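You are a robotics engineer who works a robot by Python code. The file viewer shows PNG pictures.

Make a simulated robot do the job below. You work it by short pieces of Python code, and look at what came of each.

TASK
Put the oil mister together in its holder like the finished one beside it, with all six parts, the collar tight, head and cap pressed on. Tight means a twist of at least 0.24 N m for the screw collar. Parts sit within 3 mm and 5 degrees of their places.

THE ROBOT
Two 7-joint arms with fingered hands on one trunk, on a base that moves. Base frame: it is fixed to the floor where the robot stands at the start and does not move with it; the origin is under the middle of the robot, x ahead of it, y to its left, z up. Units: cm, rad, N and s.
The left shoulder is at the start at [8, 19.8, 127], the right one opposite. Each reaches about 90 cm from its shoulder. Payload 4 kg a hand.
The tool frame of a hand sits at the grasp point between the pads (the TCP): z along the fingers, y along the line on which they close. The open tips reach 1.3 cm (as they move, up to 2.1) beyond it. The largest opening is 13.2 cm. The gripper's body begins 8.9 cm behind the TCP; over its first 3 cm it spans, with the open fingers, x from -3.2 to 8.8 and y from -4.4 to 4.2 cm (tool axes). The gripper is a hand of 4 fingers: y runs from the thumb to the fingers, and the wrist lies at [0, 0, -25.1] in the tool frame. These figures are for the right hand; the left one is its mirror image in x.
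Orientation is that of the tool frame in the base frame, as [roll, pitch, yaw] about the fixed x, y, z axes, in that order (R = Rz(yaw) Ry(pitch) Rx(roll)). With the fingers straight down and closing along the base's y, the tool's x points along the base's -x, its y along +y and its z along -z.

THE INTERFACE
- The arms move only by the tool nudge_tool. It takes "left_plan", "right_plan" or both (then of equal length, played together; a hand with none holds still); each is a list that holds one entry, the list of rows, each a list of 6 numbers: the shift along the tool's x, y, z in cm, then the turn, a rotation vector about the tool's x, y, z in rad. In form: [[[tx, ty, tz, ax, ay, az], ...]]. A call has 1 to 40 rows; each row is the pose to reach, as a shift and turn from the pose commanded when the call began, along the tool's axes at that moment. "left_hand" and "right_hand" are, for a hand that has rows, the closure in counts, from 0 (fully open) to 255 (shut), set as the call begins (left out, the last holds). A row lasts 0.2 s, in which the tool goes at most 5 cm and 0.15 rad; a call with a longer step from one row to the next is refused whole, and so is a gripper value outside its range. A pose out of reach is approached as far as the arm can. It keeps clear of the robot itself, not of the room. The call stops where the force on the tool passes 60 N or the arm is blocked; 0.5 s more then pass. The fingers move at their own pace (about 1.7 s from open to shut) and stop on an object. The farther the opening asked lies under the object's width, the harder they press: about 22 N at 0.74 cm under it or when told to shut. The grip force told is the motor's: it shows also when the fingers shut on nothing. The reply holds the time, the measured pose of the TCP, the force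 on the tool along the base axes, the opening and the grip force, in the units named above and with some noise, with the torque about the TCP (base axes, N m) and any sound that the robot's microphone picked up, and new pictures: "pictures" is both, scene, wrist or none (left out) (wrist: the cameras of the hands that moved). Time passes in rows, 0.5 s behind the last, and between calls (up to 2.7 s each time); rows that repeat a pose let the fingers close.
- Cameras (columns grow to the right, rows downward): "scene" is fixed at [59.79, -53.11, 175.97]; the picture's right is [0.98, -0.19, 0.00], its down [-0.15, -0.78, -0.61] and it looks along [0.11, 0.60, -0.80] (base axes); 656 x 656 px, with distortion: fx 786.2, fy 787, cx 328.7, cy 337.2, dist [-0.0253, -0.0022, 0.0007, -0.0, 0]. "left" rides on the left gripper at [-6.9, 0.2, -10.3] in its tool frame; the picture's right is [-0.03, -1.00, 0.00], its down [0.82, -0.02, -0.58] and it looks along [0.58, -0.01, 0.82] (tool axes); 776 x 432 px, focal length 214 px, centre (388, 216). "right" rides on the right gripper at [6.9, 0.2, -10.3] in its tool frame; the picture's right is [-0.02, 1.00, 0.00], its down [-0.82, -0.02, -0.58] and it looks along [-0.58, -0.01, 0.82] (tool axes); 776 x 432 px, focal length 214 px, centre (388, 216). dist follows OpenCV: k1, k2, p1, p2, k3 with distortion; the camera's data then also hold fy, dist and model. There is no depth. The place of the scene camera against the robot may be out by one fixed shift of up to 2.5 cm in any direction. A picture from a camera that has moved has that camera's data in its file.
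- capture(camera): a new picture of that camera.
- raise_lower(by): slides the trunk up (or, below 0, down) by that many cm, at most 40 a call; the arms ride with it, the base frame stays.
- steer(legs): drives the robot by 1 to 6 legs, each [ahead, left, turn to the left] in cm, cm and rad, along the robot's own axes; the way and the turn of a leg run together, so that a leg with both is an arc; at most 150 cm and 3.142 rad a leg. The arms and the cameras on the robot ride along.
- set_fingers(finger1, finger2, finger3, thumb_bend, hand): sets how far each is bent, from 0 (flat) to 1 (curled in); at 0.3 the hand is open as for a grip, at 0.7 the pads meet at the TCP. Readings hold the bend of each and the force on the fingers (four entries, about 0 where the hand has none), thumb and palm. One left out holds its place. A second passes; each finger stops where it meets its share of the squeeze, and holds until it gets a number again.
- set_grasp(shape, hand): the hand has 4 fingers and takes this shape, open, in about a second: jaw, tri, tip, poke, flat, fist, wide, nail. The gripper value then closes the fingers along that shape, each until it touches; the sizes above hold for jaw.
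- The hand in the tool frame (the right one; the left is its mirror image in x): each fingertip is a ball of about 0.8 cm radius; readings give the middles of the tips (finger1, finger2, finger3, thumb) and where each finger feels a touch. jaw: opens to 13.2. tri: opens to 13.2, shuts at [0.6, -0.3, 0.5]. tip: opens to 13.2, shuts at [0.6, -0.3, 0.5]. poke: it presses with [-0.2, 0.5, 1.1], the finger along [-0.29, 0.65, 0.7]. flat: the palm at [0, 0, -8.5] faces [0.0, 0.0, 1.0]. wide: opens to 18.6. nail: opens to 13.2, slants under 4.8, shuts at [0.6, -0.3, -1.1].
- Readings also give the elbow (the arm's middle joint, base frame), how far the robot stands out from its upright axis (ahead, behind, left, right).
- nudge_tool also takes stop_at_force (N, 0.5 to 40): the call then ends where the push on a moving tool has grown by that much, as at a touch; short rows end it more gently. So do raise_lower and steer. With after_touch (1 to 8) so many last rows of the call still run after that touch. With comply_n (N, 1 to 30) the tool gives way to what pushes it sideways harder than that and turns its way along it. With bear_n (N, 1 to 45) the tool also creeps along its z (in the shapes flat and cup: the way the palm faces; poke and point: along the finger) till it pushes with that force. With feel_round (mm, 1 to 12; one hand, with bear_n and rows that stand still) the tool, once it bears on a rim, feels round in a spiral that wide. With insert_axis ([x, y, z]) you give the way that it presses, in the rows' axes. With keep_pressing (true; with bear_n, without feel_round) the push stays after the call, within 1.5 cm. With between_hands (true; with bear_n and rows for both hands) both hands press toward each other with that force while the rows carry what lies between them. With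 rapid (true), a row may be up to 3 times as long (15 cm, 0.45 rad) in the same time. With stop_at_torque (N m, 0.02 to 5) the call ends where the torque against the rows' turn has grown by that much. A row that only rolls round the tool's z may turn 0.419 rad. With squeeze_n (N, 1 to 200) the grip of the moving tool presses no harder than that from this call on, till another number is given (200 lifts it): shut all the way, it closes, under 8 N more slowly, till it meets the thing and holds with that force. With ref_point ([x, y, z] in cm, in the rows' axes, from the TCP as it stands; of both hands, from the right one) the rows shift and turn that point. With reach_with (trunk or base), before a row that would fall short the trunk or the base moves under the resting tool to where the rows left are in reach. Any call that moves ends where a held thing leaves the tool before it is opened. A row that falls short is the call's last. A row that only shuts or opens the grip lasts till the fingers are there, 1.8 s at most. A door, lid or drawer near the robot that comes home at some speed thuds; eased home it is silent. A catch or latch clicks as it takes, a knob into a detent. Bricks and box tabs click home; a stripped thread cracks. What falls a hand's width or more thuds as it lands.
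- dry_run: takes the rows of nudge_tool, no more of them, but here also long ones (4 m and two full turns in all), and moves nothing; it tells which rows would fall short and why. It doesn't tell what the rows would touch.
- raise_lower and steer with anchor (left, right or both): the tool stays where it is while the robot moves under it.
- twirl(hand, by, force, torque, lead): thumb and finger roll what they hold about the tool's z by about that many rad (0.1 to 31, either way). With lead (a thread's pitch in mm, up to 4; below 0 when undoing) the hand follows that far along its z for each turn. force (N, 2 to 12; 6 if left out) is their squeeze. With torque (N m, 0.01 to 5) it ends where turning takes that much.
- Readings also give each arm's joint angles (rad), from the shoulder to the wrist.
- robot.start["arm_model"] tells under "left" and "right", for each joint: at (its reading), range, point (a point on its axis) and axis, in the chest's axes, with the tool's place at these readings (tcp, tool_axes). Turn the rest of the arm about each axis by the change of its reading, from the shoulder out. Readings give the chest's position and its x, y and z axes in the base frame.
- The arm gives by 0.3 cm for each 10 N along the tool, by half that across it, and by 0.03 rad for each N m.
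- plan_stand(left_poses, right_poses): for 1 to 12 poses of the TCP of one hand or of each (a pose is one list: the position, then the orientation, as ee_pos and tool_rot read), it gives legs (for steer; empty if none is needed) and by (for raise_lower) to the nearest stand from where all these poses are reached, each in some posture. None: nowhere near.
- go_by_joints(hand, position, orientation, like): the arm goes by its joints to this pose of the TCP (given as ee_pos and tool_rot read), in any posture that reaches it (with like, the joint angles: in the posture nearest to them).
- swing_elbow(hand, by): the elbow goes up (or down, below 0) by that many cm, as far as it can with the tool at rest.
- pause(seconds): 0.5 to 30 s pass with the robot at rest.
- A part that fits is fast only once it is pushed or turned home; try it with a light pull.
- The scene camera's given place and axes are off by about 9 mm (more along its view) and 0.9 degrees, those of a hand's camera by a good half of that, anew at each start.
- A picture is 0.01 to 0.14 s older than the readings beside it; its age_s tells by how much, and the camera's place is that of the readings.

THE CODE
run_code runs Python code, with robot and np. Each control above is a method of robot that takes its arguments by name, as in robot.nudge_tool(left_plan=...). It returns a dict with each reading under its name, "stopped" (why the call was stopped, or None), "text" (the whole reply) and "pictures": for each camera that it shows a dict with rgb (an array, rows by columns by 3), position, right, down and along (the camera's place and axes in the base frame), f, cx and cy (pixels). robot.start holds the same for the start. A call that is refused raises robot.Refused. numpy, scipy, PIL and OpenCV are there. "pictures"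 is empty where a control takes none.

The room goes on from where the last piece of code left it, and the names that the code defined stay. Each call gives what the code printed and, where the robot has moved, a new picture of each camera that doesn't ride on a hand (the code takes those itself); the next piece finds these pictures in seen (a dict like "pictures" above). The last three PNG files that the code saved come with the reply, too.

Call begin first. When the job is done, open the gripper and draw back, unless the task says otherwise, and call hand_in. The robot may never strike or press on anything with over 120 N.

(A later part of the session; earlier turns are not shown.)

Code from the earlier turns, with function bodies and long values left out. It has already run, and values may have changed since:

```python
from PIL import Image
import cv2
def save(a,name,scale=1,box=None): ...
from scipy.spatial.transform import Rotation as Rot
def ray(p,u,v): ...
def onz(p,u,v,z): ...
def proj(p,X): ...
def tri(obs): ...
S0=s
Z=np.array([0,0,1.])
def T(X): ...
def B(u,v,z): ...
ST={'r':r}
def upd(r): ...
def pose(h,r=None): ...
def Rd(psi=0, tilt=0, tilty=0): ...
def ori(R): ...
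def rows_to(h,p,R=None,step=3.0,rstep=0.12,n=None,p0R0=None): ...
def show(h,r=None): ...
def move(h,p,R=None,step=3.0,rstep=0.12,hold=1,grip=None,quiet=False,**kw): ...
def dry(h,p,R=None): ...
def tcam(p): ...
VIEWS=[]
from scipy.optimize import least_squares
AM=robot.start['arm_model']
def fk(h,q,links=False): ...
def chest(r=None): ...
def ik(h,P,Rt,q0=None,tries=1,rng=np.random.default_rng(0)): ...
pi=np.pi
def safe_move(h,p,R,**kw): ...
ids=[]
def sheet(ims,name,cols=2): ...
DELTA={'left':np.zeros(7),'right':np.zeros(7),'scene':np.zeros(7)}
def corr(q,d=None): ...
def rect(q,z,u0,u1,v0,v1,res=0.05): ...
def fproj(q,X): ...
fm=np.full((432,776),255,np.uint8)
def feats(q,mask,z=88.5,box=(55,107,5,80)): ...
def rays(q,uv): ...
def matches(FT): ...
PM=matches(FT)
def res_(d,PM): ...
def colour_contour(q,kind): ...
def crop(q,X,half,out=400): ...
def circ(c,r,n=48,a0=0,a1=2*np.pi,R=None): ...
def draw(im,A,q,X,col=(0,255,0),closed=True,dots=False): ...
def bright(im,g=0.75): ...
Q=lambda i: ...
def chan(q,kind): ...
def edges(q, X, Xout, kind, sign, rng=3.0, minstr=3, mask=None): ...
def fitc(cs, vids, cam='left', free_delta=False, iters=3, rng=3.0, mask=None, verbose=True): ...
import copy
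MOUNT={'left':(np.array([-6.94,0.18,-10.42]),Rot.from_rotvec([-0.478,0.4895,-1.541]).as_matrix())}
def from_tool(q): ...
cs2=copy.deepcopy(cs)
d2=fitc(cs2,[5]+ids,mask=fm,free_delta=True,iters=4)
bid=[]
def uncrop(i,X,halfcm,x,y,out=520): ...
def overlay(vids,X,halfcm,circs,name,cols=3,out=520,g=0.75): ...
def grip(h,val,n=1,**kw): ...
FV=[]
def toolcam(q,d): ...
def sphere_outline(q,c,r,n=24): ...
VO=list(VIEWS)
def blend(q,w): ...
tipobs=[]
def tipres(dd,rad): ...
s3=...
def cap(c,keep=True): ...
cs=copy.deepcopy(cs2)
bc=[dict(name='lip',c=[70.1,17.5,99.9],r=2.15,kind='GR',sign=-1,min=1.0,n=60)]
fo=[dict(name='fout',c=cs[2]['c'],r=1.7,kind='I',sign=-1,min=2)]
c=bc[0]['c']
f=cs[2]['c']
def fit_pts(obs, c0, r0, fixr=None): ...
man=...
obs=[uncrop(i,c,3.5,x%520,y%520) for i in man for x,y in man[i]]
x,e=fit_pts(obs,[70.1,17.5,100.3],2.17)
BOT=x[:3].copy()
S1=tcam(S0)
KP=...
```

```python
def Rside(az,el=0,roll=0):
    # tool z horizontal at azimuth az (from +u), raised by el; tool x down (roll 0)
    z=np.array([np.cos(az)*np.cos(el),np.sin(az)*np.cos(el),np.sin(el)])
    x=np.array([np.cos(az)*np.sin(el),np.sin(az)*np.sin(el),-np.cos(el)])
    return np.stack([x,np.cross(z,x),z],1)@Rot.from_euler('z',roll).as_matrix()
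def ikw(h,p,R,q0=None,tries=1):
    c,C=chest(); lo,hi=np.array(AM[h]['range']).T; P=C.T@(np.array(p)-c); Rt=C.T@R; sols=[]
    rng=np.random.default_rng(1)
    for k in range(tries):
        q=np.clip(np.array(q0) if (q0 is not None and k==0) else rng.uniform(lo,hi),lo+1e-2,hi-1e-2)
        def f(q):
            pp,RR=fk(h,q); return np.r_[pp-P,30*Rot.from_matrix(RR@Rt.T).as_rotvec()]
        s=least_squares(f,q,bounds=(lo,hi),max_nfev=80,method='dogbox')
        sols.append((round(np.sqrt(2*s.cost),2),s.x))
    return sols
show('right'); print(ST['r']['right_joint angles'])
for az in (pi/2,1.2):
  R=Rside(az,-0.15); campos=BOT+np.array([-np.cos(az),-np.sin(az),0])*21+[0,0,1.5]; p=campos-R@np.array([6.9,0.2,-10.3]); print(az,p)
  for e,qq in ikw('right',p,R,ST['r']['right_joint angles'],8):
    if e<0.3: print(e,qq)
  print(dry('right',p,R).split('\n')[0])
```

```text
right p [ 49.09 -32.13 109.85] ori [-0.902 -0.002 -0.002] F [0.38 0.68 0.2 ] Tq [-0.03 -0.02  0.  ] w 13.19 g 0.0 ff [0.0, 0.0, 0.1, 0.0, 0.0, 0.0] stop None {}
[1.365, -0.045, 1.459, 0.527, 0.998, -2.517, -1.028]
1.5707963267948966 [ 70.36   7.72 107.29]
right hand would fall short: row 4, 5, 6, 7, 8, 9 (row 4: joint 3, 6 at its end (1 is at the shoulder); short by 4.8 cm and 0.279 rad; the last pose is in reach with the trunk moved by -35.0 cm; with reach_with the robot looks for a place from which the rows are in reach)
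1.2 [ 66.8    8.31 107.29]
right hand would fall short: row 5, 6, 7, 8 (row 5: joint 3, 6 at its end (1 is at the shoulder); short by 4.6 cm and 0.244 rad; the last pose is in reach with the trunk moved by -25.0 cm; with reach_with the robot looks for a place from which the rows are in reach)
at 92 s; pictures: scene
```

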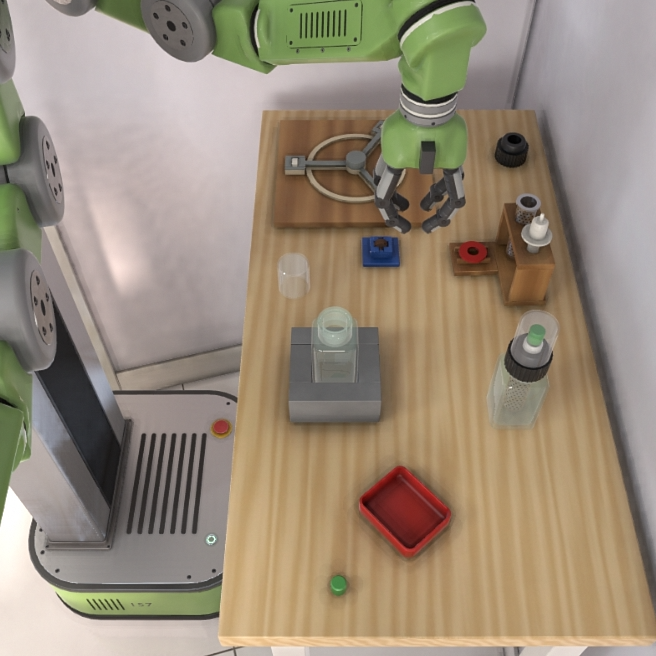

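```python
for az in (pi/2,1.2,0.8):
 for el in (-0.6,-0.8,-1.0,-1.15):
  R=Rside(az,el); campos=BOT+np.array([-np.cos(az),-np.sin(az),0])*21+[0,0,3]; p=campos-R@np.array([6.9,0.2,-10.3])
  sols=sorted(ikw('right',p,R,ST['r']['right_joint angles'],3),key=lambda t:t[0])
  print(round(az,2),el,p,sols[0], dry('right',p,R).split('\n')[0][:150])
```

```text
1.57 -0.6 [ 70.36   8.9  103.39] (np.float64(0.0), array([ 0.68, -0.4 ,  1.65,  0.16,  1.91, -2.67, -2.57])) right hand would fall short: row 5, 6, 7, 8, 9 (row 5: joint 3, 6 at its end (1 is at the shoulder); short by 5.1 cm and 0.279 rad; another posture of
1.57 -0.8 [ 70.36   8.63 100.93] (np.float64(0.0), array([ 0.62, -0.54,  1.66,  0.37,  1.63, -2.49, -2.68])) every row is in reach
1.57 -1.0 [70.36  7.88 98.57] (np.float64(0.0), array([ 0.55, -0.64,  1.65,  0.54,  1.35, -2.32, -2.77])) every row is in reach
1.57 -1.15 [70.36  7.01 96.93] (np.float64(0.0), array([ 0.49, -0.71,  1.66,  0.61,  1.14, -2.19, -2.82])) every row is in reach
1.2 -0.6 [ 67.23   9.41 103.39] (np.float64(0.0), array([ 0.85, -0.9 ,  1.63,  0.79,  1.87, -2.49, -2.49])) every row is in reach
1.2 -0.8 [ 67.13   9.16 100.93] (np.float64(0.0), array([ 0.76, -0.98,  1.64,  0.9 ,  1.57, -2.31, -2.58])) every row is in reach
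1.2 -1.0 [66.86  8.46 98.57] (np.float64(0.0), array([ 0.66, -1.04,  1.66,  0.96,  1.29, -2.14, -2.64])) every row is in reach
1.2 -1.15 [66.55  7.65 96.93] (np.float64(0.0), array([ 0.57, -1.07,  1.66,  0.99,  1.09, -2.04, -2.64])) every row is in reach
0.8 -0.6 [ 64.31  11.19 103.39] (np.float64(0.0), array([ 1.01, -1.14,  1.21,  1.55,  1.76, -2.24, -2.44])) every row is in reach
0.8 -0.8 [ 64.12  11.   100.93] (np.float64(0.0), array([ 0.86, -1.15,  1.18,  1.63,  1.49, -2.09, -2.42])) every row is in reach
0.8 -1.0 [63.6  10.46 98.57] (np.float64(0.0), array([ 0.7 , -1.15,  1.18,  1.66,  1.22, -1.99, -2.35])) every row is in reach
0.8 -1.15 [63.    9.84 96.93] (np.float64(0.0), array([ 0.57, -1.15,  1.2 ,  1.64,  1.04, -1.95, -2.27])) every row is in reach
at 92 s; pictures: scene
```

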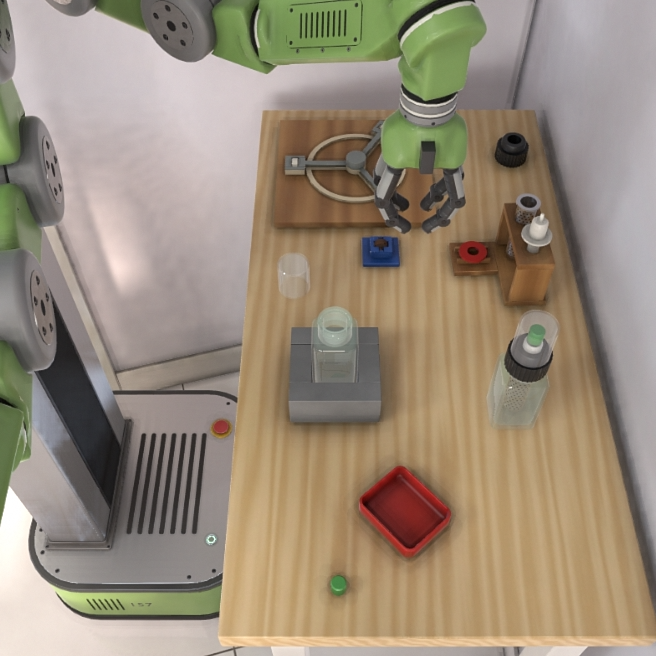

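```python
upd(robot.set_grasp(shape='jaw',hand='left'))
move('left',[84,42,110],Rd(pi/2),quiet=True)
FIN=np.array([93.5,12.3,100.4])
def sidepose(target,az,el,dist,dz):
    R=Rside(az,el); campos=np.array(target)+np.array([-np.cos(az),-np.sin(az),0])*dist+[0,0,dz]
    return campos-R@np.array([6.9,0.2,-10.3]),R
rid=[]
seq=[([64,-14,108],Rd(0.3)),([70,-11,99],Rd(0.3)),([70,-10,99],Rd(1.5)),([74,-5,104],Rside(1.0,-1.1)),sidepose(FIN,0.9,-0.85,22,3)]
for p,R in seq:
    if safe_move('right',p,R,rstep=0.14,hold=3) is not None:
        upd(robot.pause(seconds=0.5)); q=cap('right'); rid.append(q['id'])
    else: break
print(rid)
sheet([VIEWS[i]['rgb'] for i in rid],'a.png')
```

```text
right p [ 64.13 -13.86 108.17] ori [0.299 0.003 0.   ] F [ 0.7  -0.48  0.3 ] Tq [ 0.03 -0.03  0.04] w 13.19 g 0.0 ff [0.1, 0.0, 0.1, 0.0, 0.0, 0.1] stop None {}
right p [ 70.14 -11.29  98.87] ori [ 0.299  0.001 -0.   ] F [-0.12  0.08 -0.5 ] Tq [0.03 0.02 0.  ] w 13.19 g 0.1 ff [0.1, 0.0, 0.0, 0.0, 0.0, 0.1] stop None {}
right p [69.85 -9.7  99.26] ori [ 1.501 -0.007  0.003] F [ 0.65  0.33 -0.1 ] Tq [ 0.02 -0.01  0.02] w 13.19 g 0.1 ff [0.0, 0.0, 0.0, 0.0, 0.0, 0.1] stop None {}
right p [ 73.85  -5.16 104.03] ori [1.003 0.239 0.38 ] F [-1.15  0.7   0.8 ] Tq [-0.01 -0.04 -0.01] w 13.19 g 0.1 ff [0.0, 0.1, 0.0, 0.0, 0.0, 0.0] stop None {}
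right p [ 87.47   4.61 100.04] ori [0.899 0.417 0.517] F [-0.69 -0.13 -0.1 ] Tq [ 0.01 -0.01 -0.03] w 13.19 g 0.0 ff [0.0, 0.1, 0.1, 0.0, 0.0, 0.0] stop None {}
[33, 34, 35, 36, 37]
at 108 s; pictures: scene, a.png
```

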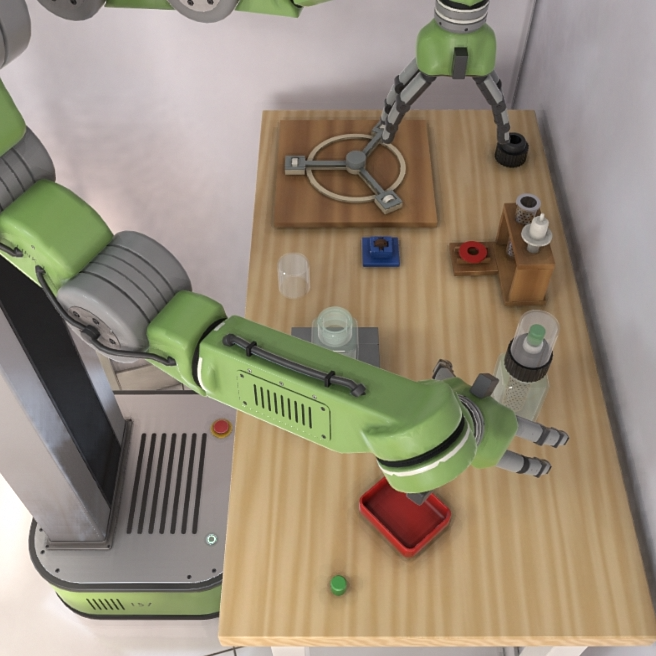

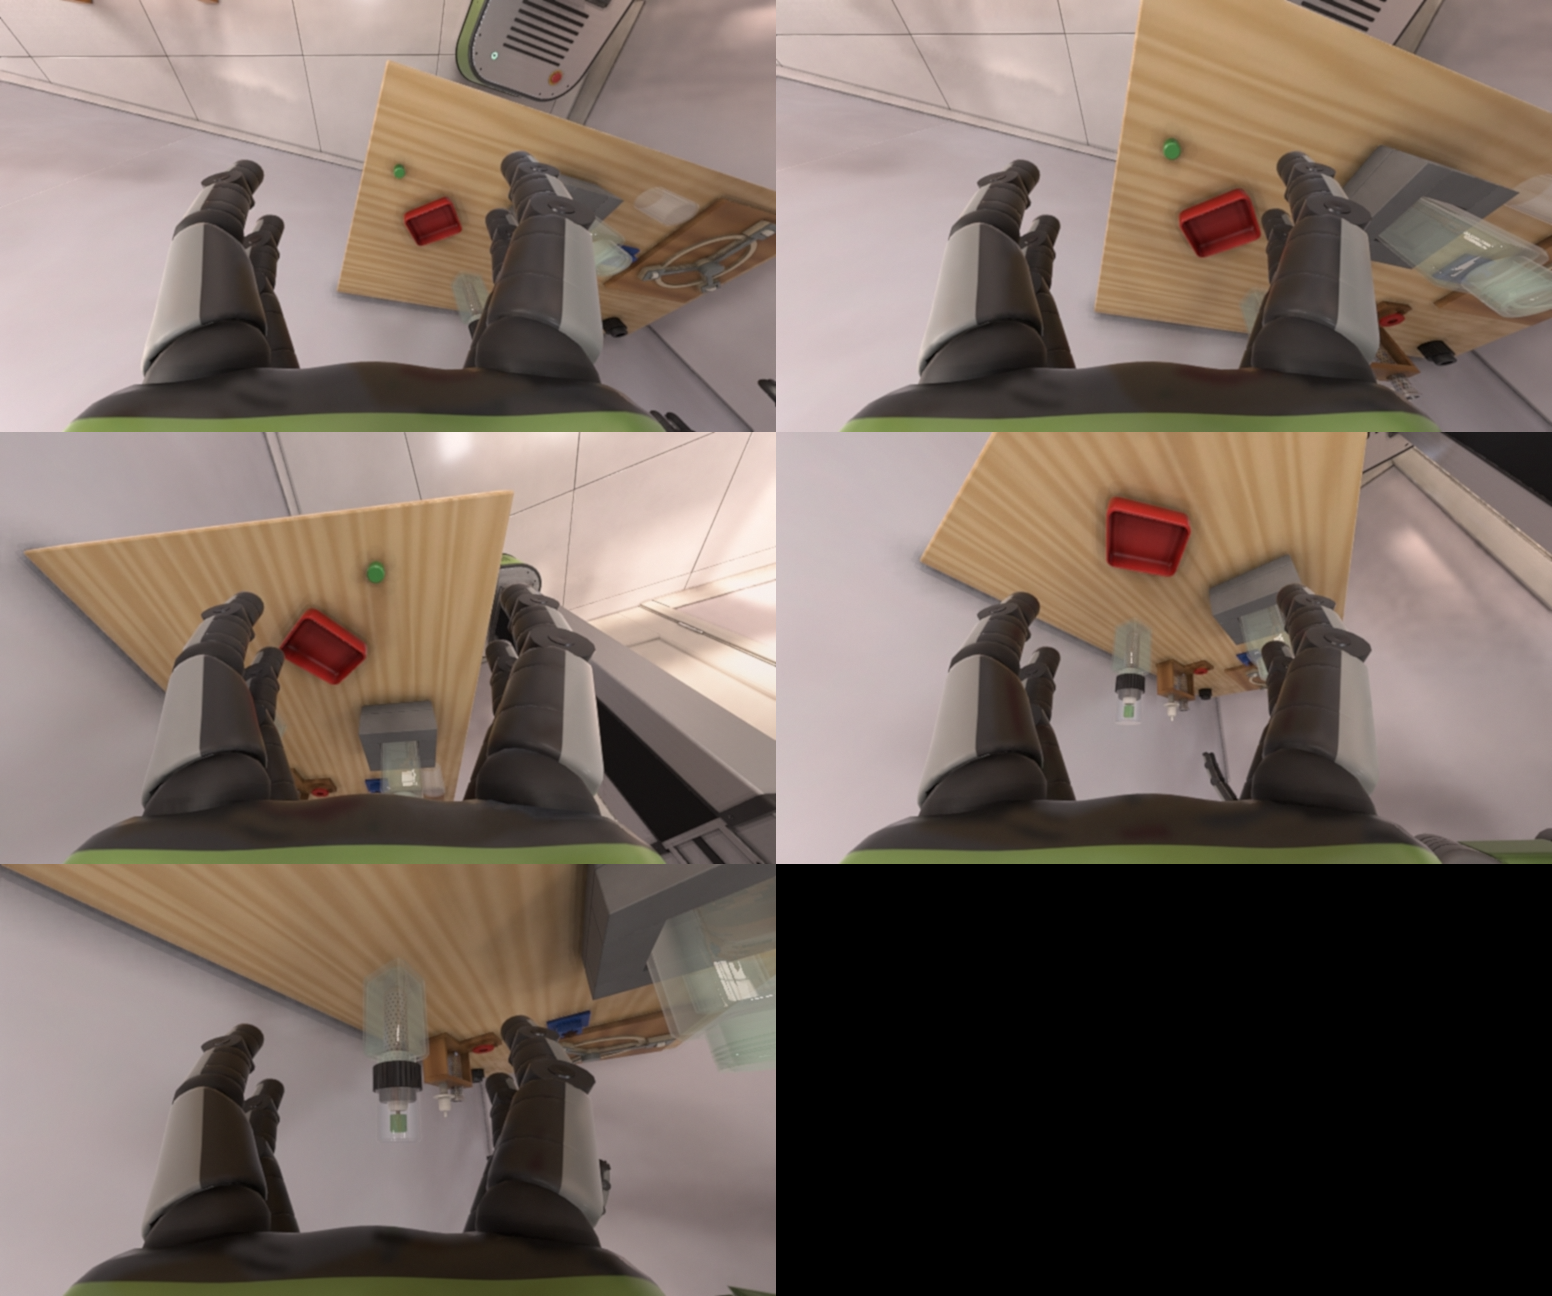

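```python
MOUNT['right']=None
t_=np.mean([VIEWS[i]['tool'][1].T@(VIEWS[i]['position']-VIEWS[i]['tool'][0]) for i in [0,2]+rid],0)
R_=Rot.from_matrix([VIEWS[i]['tool'][1].T@np.stack([VIEWS[i][k] for k in('right','down','along')],1) for i in [0,2]+rid]).mean().as_matrix()
MOUNT['right']=(t_,R_); print(t_)
for i in [0,2]+rid: VIEWS[i]=blend(VIEWS[i],0.55)
def vrect(q,X,hw,z0,z1,res=0.02,grid=True,g=0.8,az=None):
    X=np.array(X,float); w=X-q['position']; w[2]=0; w/=np.linalg.norm(w)
    if az is not None: w=np.array([np.cos(az),np.sin(az),0])
    e=np.array([w[1],-w[0],0])
    ss=np.arange(-hw,hw,res); zs=np.arange(z1,z0,-res)
    P=X[None,None,:]*[1,1,0]+ss[None,:,None]*e+zs[:,None,None]*Z
    px=fproj(q,P.reshape(-1,3)).reshape(len(zs),len(ss),2).astype(np.float32)
    im=bright(cv2.remap(q['rgb'],px[...,0],px[...,1],cv2.INTER_CUBIC),g).copy()
    if grid:
        for z in range(int(np.ceil(z0)),int(z1)+1):
            y=int(round((z1-z)/res)); cv2.line(im,(0,y),(25,y),(255,255,0),1); cv2.putText(im,str(z),(28,y+4),0,0.4,(255,255,0),1)
            for s_ in range(-int(hw),int(hw)+1): cv2.circle(im,(int(round((s_+hw)/res)),y),1,(255,0,0) if s_ else (0,0,255),-1)
    return im,e
p,R=sidepose(FIN,0.9,-0.8,18.5,2.5)
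safe_move('right',p,R,hold=3); upd(robot.pause(seconds=0.5)); q=cap('right'); rid.append(q['id'])
print(tri([(Q(rid[3]),1128-776,712-432),(Q(rid[4]),398,1124-864),(Q(12),428,408),(Q(15),1114-776,764-432)]))
im,e=vrect(Q(rid[-1]),[93.4,12.2,100],5,86,109,0.02); Image.fromarray(im).save('a.png')
```

```text
[  6.96   0.16 -10.39]
right p [ 89.59   7.16 100.6 ] ori [0.9   0.433 0.548] F [-0.52  0.61  0.8 ] Tq [ 0.    0.   -0.01] w 13.19 g 0.1 ff [0.0, 0.0, 0.1, 0.0, 0.0, 0.0] stop None {}
(array([ 93.18,  13.03, 102.61]), [0.18, 0.04, 0.19, 0.31])
at 110 s; pictures: scene, a.png
```

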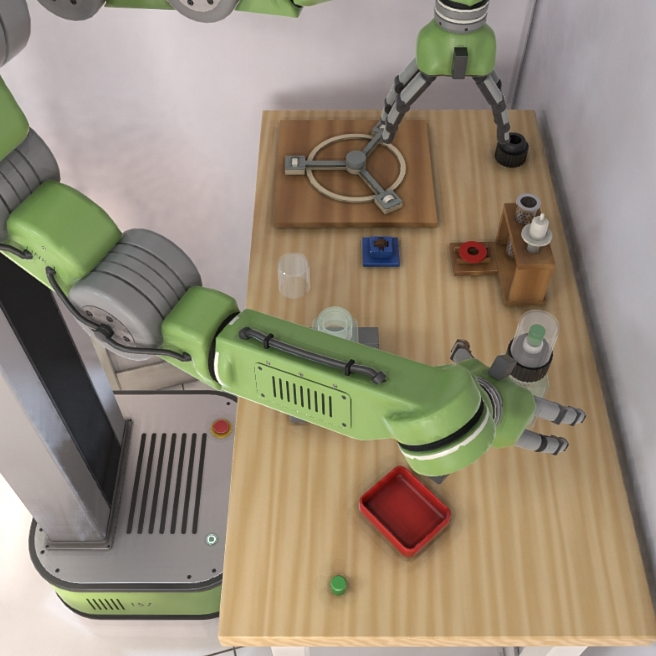

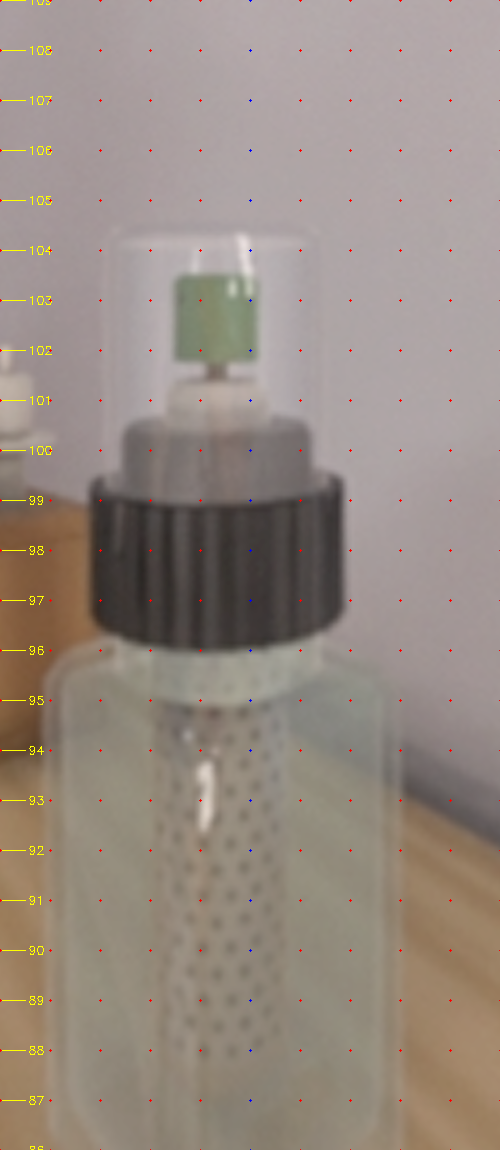

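```python
safe_move('right',*sidepose(FIN,0.9,-0.85,26,4),quiet=True)
safe_move('right',[73,-1,103],Rside(1.3,-0.85),quiet=True,hold=3)
upd(robot.pause(seconds=0.5)); q=cap('right'); rid.append(q['id'])
FVR=[]
for v in (120,180,220):
    r=grip('right',v,3); q=cap('right'); q['tips']=r['right_fingertips']; FVR.append(q['id'])
grip('right',0,3)
OBS=sidepose(BOT,1.45,-0.8,21,2.0); print(OBS[0])
safe_move('right',*OBS,hold=3); upd(robot.pause(seconds=0.5)); q=cap('right'); rid.append(q['id'])
ims=[]
for i in FVR:
    q=VIEWS[i]; w=np.mean(np.abs(np.array(q['tips'])[:,1]))
    tc=toolcam(q,np.zeros(7)); im,A=crop(tc,[0,0,0.5],105,1260); im=bright(im,0.7)
    for sx in(-1.8,1.8):
        for sy in(-w,w): draw(im,A,tc,sphere_outline(tc,[sx,sy,0.52],0.76),(0,255,0),dots=True)
    ims.append(im[250:850])
sheet(ims[:2],'a.png',1); save(VIEWS[rid[-1]]['rgb'][::-1,::-1],'b.png',1.5)
```

```text
[69.29  8.67 99.93]
right p [69.32  8.81 99.83] ori [1.444 0.088 0.693] F [-0.16 -0.23  0.4 ] Tq [-0.01  0.01 -0.01] w 13.13 g 0.0 ff [0.0, 0.0, 0.0, 0.1, 0.1, 0.0] stop None {}
at 122 s; pictures: scene, a.png, b.png
```

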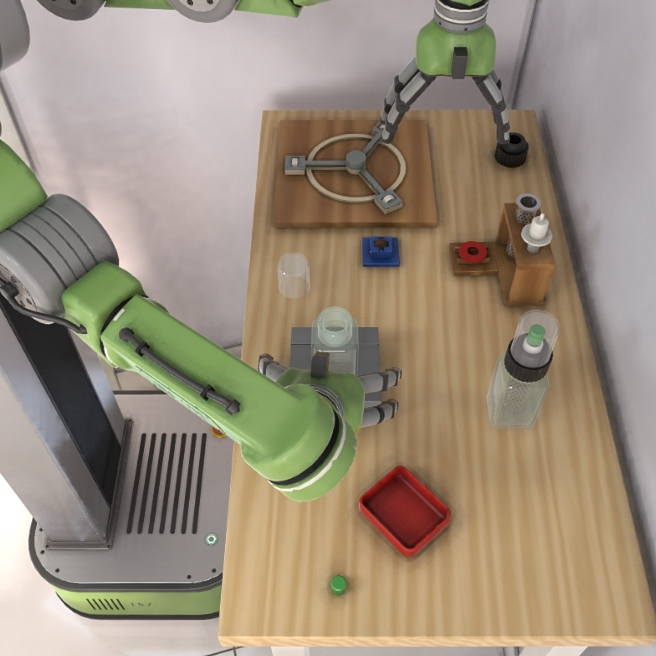

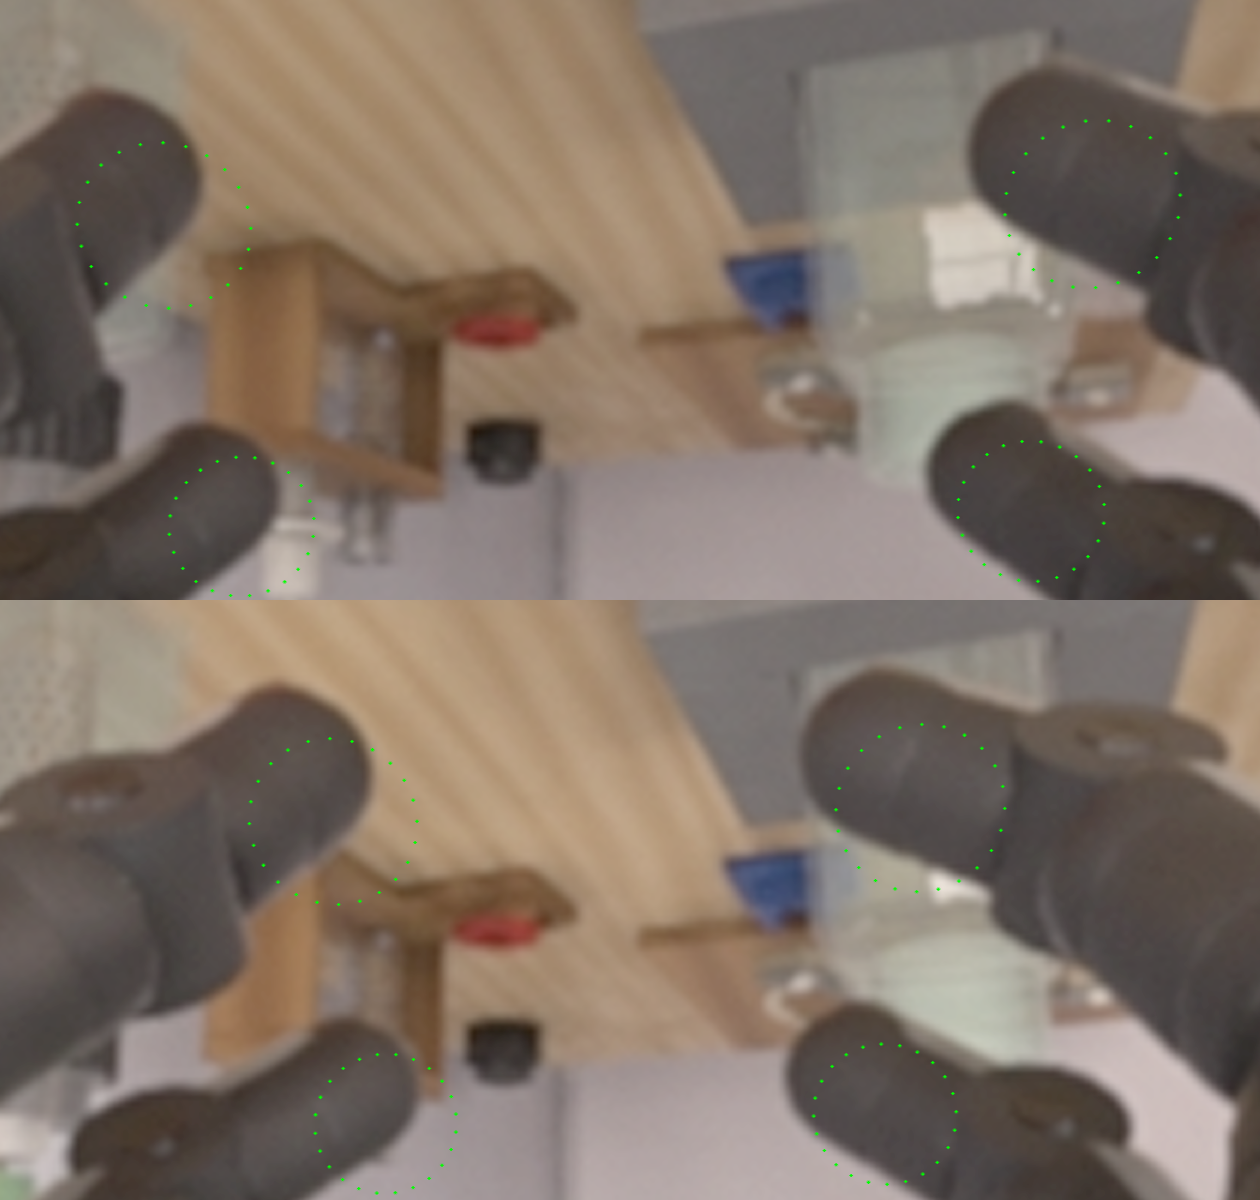

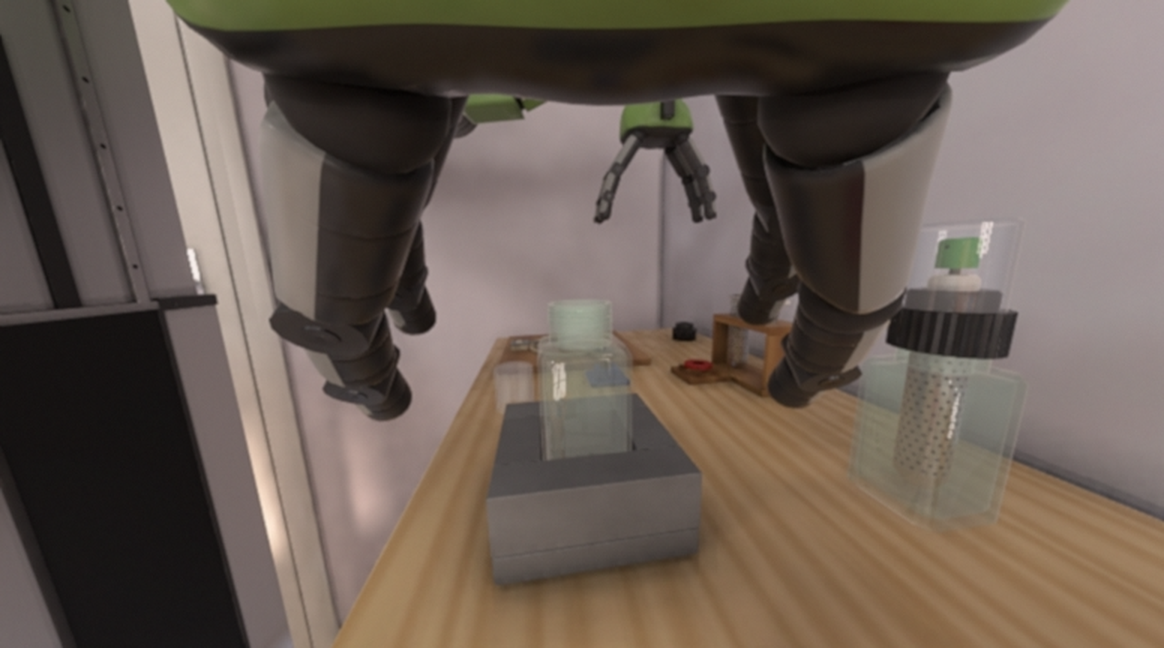

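```python
dr=np.array([0.38,0.38,0.4,0,0,0,0.])
def tip_observe(vids,dd,rng):
    ob=[]
    for i in vids:
        q=VIEWS[i]; w=np.mean(np.abs(np.array(q['tips'])[:,1])); tc=toolcam(q,dd)
        for sx in(-1.8,1.8):
            for sy in(-w,w):
                c=np.array([sx,sy,0.52]); O=sphere_outline(tc,c,0.755,48);O2=sphere_outline(tc,c,0.85,48)
                e,nr,ok=edges(tc,O,O2,'R',1,rng,4)
                ok&=((O-c)/0.8)@np.array([0,-np.sign(sy)*0.7,0.7])>0.15
                ob.append((c,e[ok],nr[ok],ok))
    return ob
def tipresR(dd,ob):
    tc=toolcam(VIEWS[FVR[0]],dd)
    return np.concatenate([((fproj(tc,sphere_outline(tc,c,0.755,48)[ok])-e)*nr).sum(1) for c,e,nr,ok in ob])
fmr=np.full((432,776),255,np.uint8)
cv2.fillPoly(fmr,[np.array([[40,432],[135,365],[150,220],[195,170],[245,150],[275,170],[292,225],[305,355],[455,355],[478,215],[495,160],[520,143],[570,165],[610,230],[615,360],[720,432]])],0)
DELTA['right']=dr
FTR={i:feats(VIEWS[i],fmr,z=87,box=(55,107,-18,50)) for i in [0,2]+rid}
PMR=matches(FTR); print(sum(len(p[2]) for p in PMR))
for rng_ in (4,2,2):
    ob=tip_observe(FVR,dr,rng_)
    s4=least_squares(lambda x:np.r_[res_(np.r_[x,0],PMR),tipresR(np.r_[x,0],ob),x[3:]/0.01],dr[:6],loss='cauchy',f_scale=0.5,x_scale=[1,1,1,.03,.03,.03])
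    dr=np.r_[s4.x,0]; print(np.array2string(dr,precision=4),np.median(abs(res_(dr,PMR))),np.median(abs(tipresR(dr,ob))))
DELTA['right']=dr
im,e=vrect(Q(rid[-1]),BOT,5,86,109,0.02); im2,e=vrect(Q(rid[5]),[93.2,13,100],5,86,109,0.02); sheet([im,im2],'a.png')
print(tri([(Q(rid[3]),1128-776,712-432),(Q(rid[4]),398,1124-864),(Q(12),428,408),(Q(15),1114-776,764-432),(Q(rid[-1]),775-958/1.5,431-253/1.5)]))
print('head',tri([(Q(rid[0]),399,172),(Q(rid[1]),1172-776,151),(Q(rid[2]),376,574-432),(Q(2),617/1.5,134/1.5)]))
```

```text
707
[ 0.3232  0.3874  0.1934 -0.0022  0.004   0.0065  0.    ] 0.5484809487049217 0.48105116894749833
[ 0.3224  0.3891  0.1956 -0.0021  0.004   0.0065  0.    ] 0.5487390433876728 0.4897669668877515
[ 0.3226  0.3891  0.1964 -0.0021  0.004   0.0066  0.    ] 0.5492589469688087 0.49885914172887974
(array([ 93.  ,  13.51, 102.87]), [0.22, 0.18, 0.1, 0.45, 0.13])
head (array([70.5 , -9.85, 87.66]), [0.06, 0.1, 0.01, 0.03])
at 122 s; pictures: a.png
```

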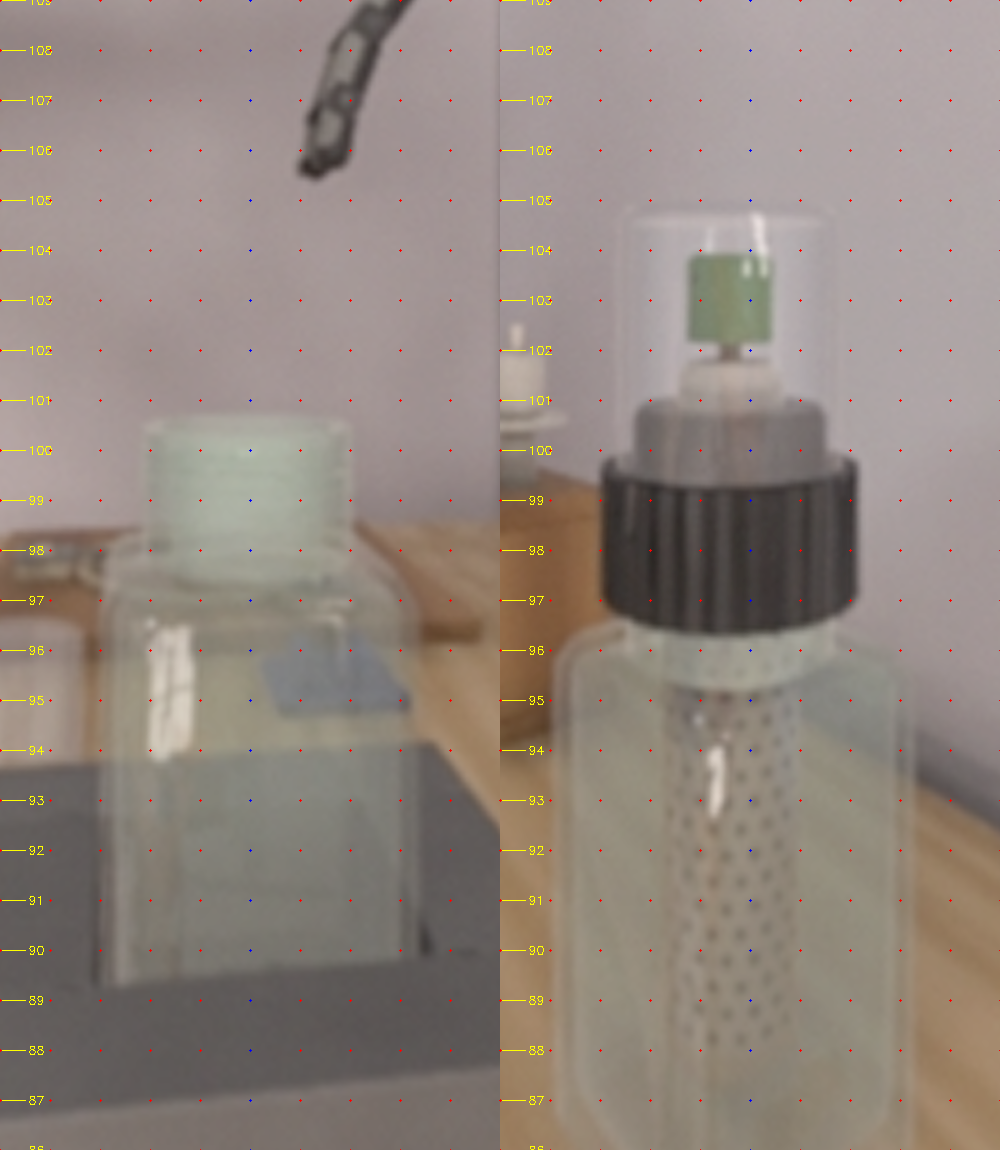

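```python
def onv(q,u_,v_,vv):
    o,dd=ray(q,u_,v_); return o+dd*(vv-o[1])/dd[1]
KP.append(([70.5,-9.85,87.66],(338.3,584.5))); KP.append(([93.0,13.3,102.95],(460+380/5-0.4,290+226/5-0.4)))
KP.append(([99.9,63.8,90.3],(440+371/5-0.4,110+144/5-0.4)))
ss=least_squares(lambda x:np.r_[np.concatenate([fproj(corr(S1,np.r_[x,0]),X_)[0]-p_ for X_,p_ in KP]),x[:3]*0.3,x[3:]*30],np.zeros(6),loss='soft_l1')
print(np.array2string(ss.x,precision=4),ss.fun[:-6]); DELTA['scene']=np.r_[ss.x,0]
SC=corr(S1)
print('bulge',onv(SC,548,88,8.5),'axis',onv(SC,465,205,8.5),onv(SC,453,385,8.5-7.4), 'table far edge',onz(SC,595,372,86.7), 'corner',onz(SC,655,636,86.7),onz(SC,535,110,86.7))
grip('left',150,1)
FIL=np.array([96.93,40.32,98.15])
safe_move('left',[93,40.3,106],Rd(pi/2),quiet=True)
safe_move('left',[96.9,40.3,102.5],Rd(pi/2),hold=3); upd(robot.pause(seconds=0.5)); q=cap('left')
save(bright(q['rgb']),'a.png',1.5)
fc=[dict(name='fin',c=FIL,r=1.07,kind='I',sign=1,fix={2:98.15}),dict(name='fout',c=FIL,r=1.7,kind='I',sign=-1,fix={2:98.15})]
fitc(fc,[q['id']],rng=4)
overlay([q['id']],FIL,4,[(fc[0]['c'],fc[0]['r']),(fc[1]['c'],fc[1]['r'])],'b.png')
```

```text
[ 1.3886  0.6747  1.7682 -0.0076 -0.0077 -0.0006] [ 0.33 -0.34 -0.26  0.28 -0.72 -0.33 -0.64  2.37 -0.29 -0.4   0.69  0.73  0.96 -1.04]
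bulge [ 85.7    8.5  139.31] axis [ 81.16   8.5  127.66] [ 81.44   1.1  111.28] table far edge [105.21  19.41  86.7 ] corner [104.94 -15.28  86.7 ] [105.86  75.84  86.7 ]
left p [ 96.69  40.23 102.46] ori [1.568 0.006 0.001] F [ 0.53 -0.1   0.5 ] Tq [-0.02 -0.02  0.03] w 5.48 g 0.0 ff [0.1, 0.1, 0.0, 0.0, 0.1, 0.0] stop None {}
fin [97.07 40.2  98.15] r 1.113 44:0.02
fout [97.07 40.19 98.15] r 1.698 44:0.08
at 128 s; pictures: scene, a.png, b.png
```

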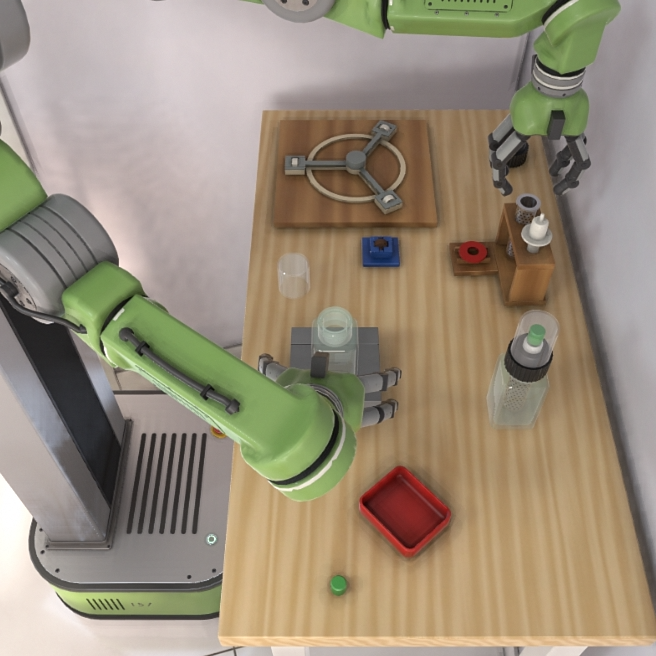

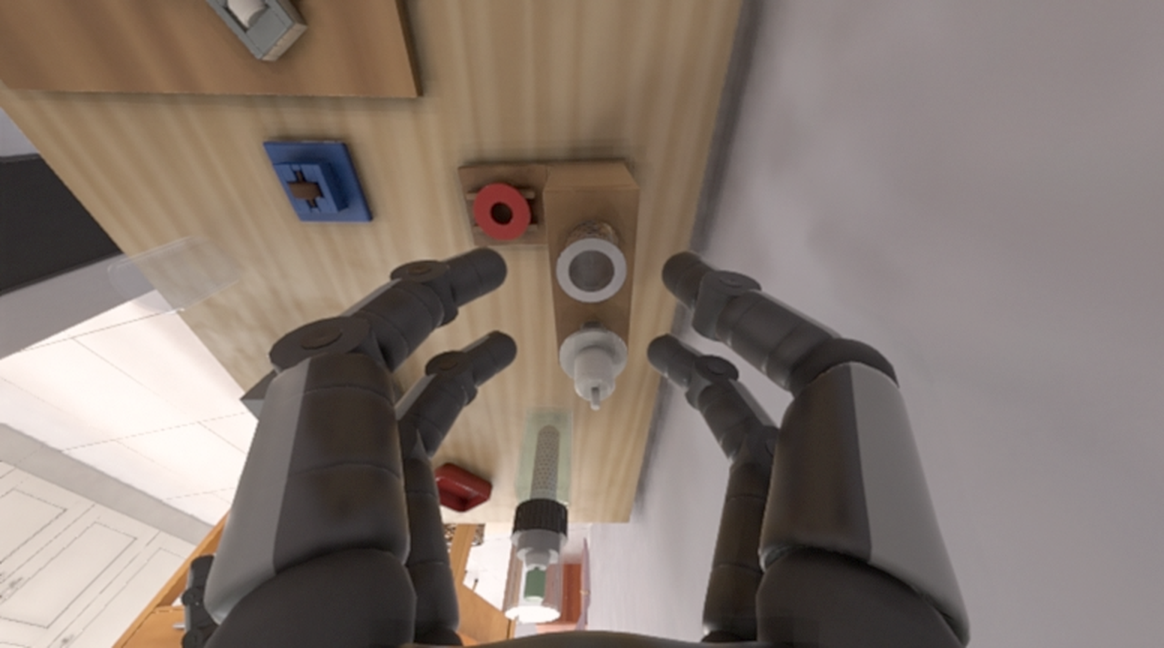

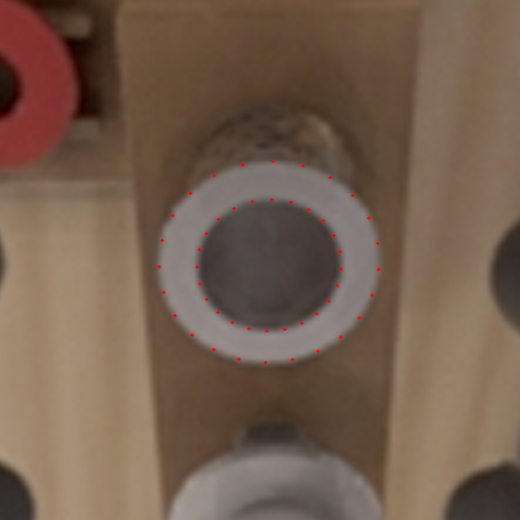

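```python
FL=np.diag([-1.,1,-1])
def tview(q):
    # view in hand-fixed frame (x'=-tool x, y'=tool y, z' up), already corrected
    t,Rm=MOUNT[q['cam']]; o=dict(q); o['position']=FL@t; o['right'],o['down'],o['along']=(FL@Rm).T
    o['id']=len(VIEWS); VIEWS.append(o); return o['id']
def rel(h,d,rv=(0,0,0),n=None,hold=2,grip=None,step=2.0,quiet=False,**kw):
    # shift in hand-fixed frame
    d=FL@np.array(d,float); rv=FL@np.array(rv,float)
    n=n or max(1,int(np.ceil(np.linalg.norm(d)/step)),int(np.ceil(np.linalg.norm(rv)/0.12)))
    rows=[list(map(float,np.r_[d,rv]*(i+1)/n)) for i in range(n)]; rows+= [rows[-1]]*hold
    a={h+'_plan':[rows]}
    if grip is not None: a[h+'_hand']=int(grip)
    r=upd(robot.nudge_tool(**a,**kw))
    if not quiet or r['stopped']: show(h)
    return r
def w2h(h,X):
    p,R=pose(h); return FL@R.T@(np.array(X)-p)
acc=np.zeros(3)
for dd in ([0,0,0],[0.5,0,0],[0,0.5,0],[0,0,-0.5],[-1,-1,0],[0.1,0,0],[0,0.1,0],[0.4,0.4,-0.5]):
    rel('left',dd,quiet=True); acc+=dd; q=cap('left'); i=tview(q)
    c0=w2h('left',FIL); fc=[dict(name='fout',c=c0,r=1.7,kind='I',sign=-1,fix={3:1.7})]
    fitc(fc,[i],rng=4,verbose=False); p,R=pose('left')
    print('cmd+vis',fc[0]['c']+acc,' read+vis',p+R@FL@fc[0]['c'],' read',p)
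```

```text
cmd+vis [-0.09 -0.39 -4.42]  read+vis [97.09 40.16 98.06]  read [ 96.68  40.24 102.48]
cmd+vis [-0.13 -0.4  -4.4 ]  read+vis [97.   40.33 98.23]  read [ 96.58  40.95 102.63]
cmd+vis [-0.14 -0.39 -4.39]  read+vis [97.1  40.18 98.15]  read [ 96.18  40.82 102.53]
cmd+vis [-0.1  -0.35 -4.38]  read+vis [97.06 40.27 98.07]  read [ 96.18  40.87 101.94]
cmd+vis [-0.03 -0.45 -4.45]  read+vis [97.06 40.27 98.15]  read [ 97.08  39.8  102.1 ]
cmd+vis [-0.09 -0.34 -4.46]  read+vis [97.1  40.34 98.18]  read [ 97.23  40.03 102.14]
cmd+vis [-0.1  -0.4  -4.36]  read+vis [97.1  40.32 98.13]  read [ 97.07  40.01 101.99]
cmd+vis [-0.22 -0.4  -4.43]  read+vis [97.32 40.25 98.12]  read [ 96.9   40.47 101.55]
at 134 s; pictures: scene
```

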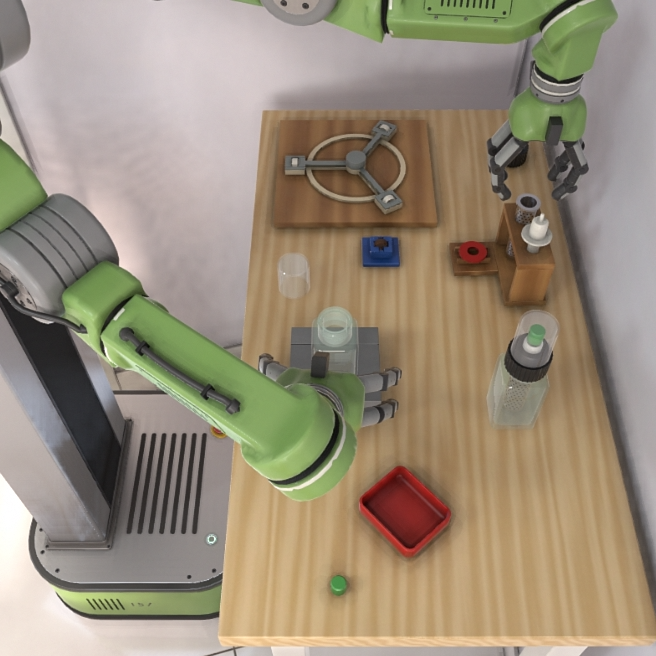

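```python
rel('left',[-0.13,-0.39,-1.0],grip=180)
rel('left',[0,0,-2.1],step=1,stop_at_force=4)
q=cap('left'); i=tview(q)
fc=[dict(name='fout',c=[0,0,-0.3],r=1.7,kind='I',sign=-1,fix={3:1.7}),dict(name='fin',c=[0,0,-0.3],r=1.1,kind='I',sign=1,fix={3:1.1})]
fitc(fc,[i],rng=4)
overlay([i],[0,0,-0.3],4.5,[(fc[0]['c'],1.7)],'b.png',out=800)
```

```text
left p [ 97.05  40.21 100.44] ori [1.566 0.008 0.002] F [-0.11  0.59  0.2 ] Tq [-0.02  0.01  0.01] w 3.63 g 0.0 ff [0.0, 0.1, 0.1, 0.0, 0.0, 0.1] stop None {}
left p [97.02 40.17 98.43] ori [1.566 0.008 0.002] F [ 0.09 -0.49  0.6 ] Tq [ 0.01 -0.05 -0.01] w 3.81 g 0.2 ff [0.0, 0.0, 0.0, 0.1, 0.0, 0.0] stop None {}
fout [ 0.05 -0.04 -0.29] r 1.700 62:0.10
fin [ 0.15 -0.03 -0.14] r 1.100 62:0.01
at 136 s; pictures: scene, b.png
```

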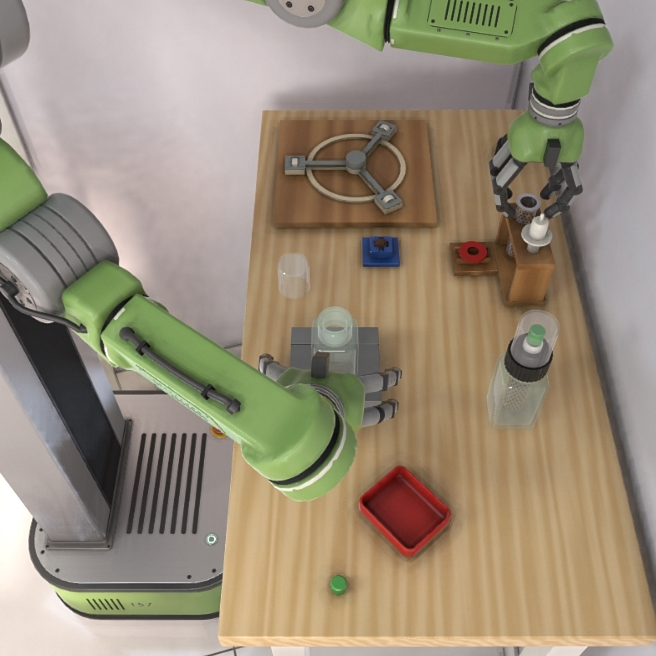

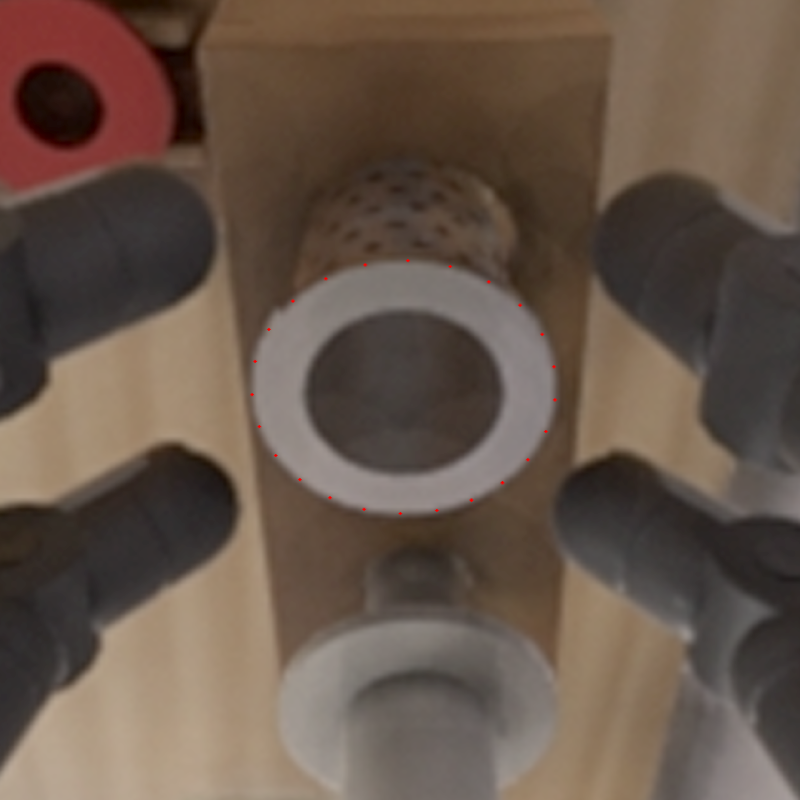

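```python
r=grip('left',255,8,squeeze_n=6); show('left'); print(r['left_fingertips'])
r=upd(robot.pause(seconds=1.0)); show('left'); print(r['text'])
q=cap('left'); i=tview(q)
fc=[dict(name='fout',c=[0,0,-0.3],r=1.7,kind='I',sign=-1,fix={3:1.7}),dict(name='fin',c=[0,0,-0.3],r=1.11,kind='I',sign=1,fix={3:1.113})]
fitc(fc,[i],rng=4)
overlay([i],[0,0,-0.3],4.5,[(fc[0]['c'],1.7)],'b.png',out=800)
```

```text
left p [97.03 40.17 98.44] ori [1.566 0.008 0.002] F [ 1.25 -0.17  0.  ] Tq [-0.02 -0.04  0.  ] w 1.06 g 5.6 ff [6.1, 5.7, 6.0, 0.0, 5.4, 0.0] stop None {}
[[-1.87, 1.22, 0.42], [1.74, 1.23, 0.44], [1.79, -1.37, 0.46], [-1.89, -1.26, 0.48]]
left p [97.03 40.17 98.43] ori [1.566 0.008 0.002] F [ 0.39 -0.43 -0.1 ] Tq [ 0.04 -0.02 -0.01] w 1.06 g 5.7 ff [6.1, 5.8, 6.0, 0.0, 5.4, 0.0] stop None {}
time: 139.6
left_ee_pos: [102.85, 21.22, 98.43]
left_tool_rot: [-3.134, 0.002, -1.765]
left_force: [0.3, -0.5, -0.1]
left_mean force: [0.04, -0.11, -0.05]
left_wrist_torque: [0.03, -0.03, -0.01]
left_width: 1.06
left_grip_force: 5.7
left_shape: jaw
left_bend: [0.68, 0.68, 0.68, 0.67]
left_finger forces: [6.1, 5.8, 6.0, 0.0, 5.4, 0.0]
left_fingertips: [[-1.87, 1.22, 0.42], [1.74, 1.23, 0.44], [1.79, -1.37, 0.46], [-1.89, -1.26, 0.48]]
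left_touch: [[-1.37, 0.88, 0.38], [1.27, 0.93, 0.47], [1.39, -1.01, 0.51], [-1.35, -0.96, 0.48]]
left_joint angles: [-0.222, 0.771, 0.426, 0.347, 2.546, 1.864, -0.38]
left_elbow: [74.57, 33.04, 127.97]
right_ee_pos: [69.74, -4.26, 99.91]
right_tool_rot: [3.141, 0.774, -1.887]
right_force: [-0.9, -0.7, 0.3]
right_mean force: [0.25, 0.0, -0.1]
right_wrist_torque: [0.01, 0.01, 0.05]
right_width: 13.13
right_grip_force: 0.0
right_shape: jaw
right_bend: [0.3, 0.3, 0.3, 0.3]
right_finger forces: [0.0, 0.0, 0.0, 0.0, 0.1, 0.1]
right_fingertips: [[1.84, 7.35, 0.51], [-1.81, 7.27, 0.52], [-1.75, -7.38, 0.56], [1.79, -7.41, 0.5]]
right_joint angles: [0.674, -0.611, 1.372, 0.878, 1.815, -2.642, -2.4]
right_elbow: [44.18, 2.12, 119.38]
trunk travel left (down, up): [-83.9, 0.1]
robot x, y, heading: [36.97, 26.39, -0.178]
stands out: [71.7, 27.5, 27.8, 47.5]
chest position: [37.05, 26.45, 142.81]
chest axes: [[0.9835, -0.181, -0.0025], [0.181, 0.9835, 0.0007], [0.0024, -0.0012, 1.0]]
fout [-0.08 -0.02 -0.36] r 1.700 64:0.36
fin [ 0.07 -0.03 -0.15] r 1.113 64:0.10
at 140 s; pictures: scene, b.png
```

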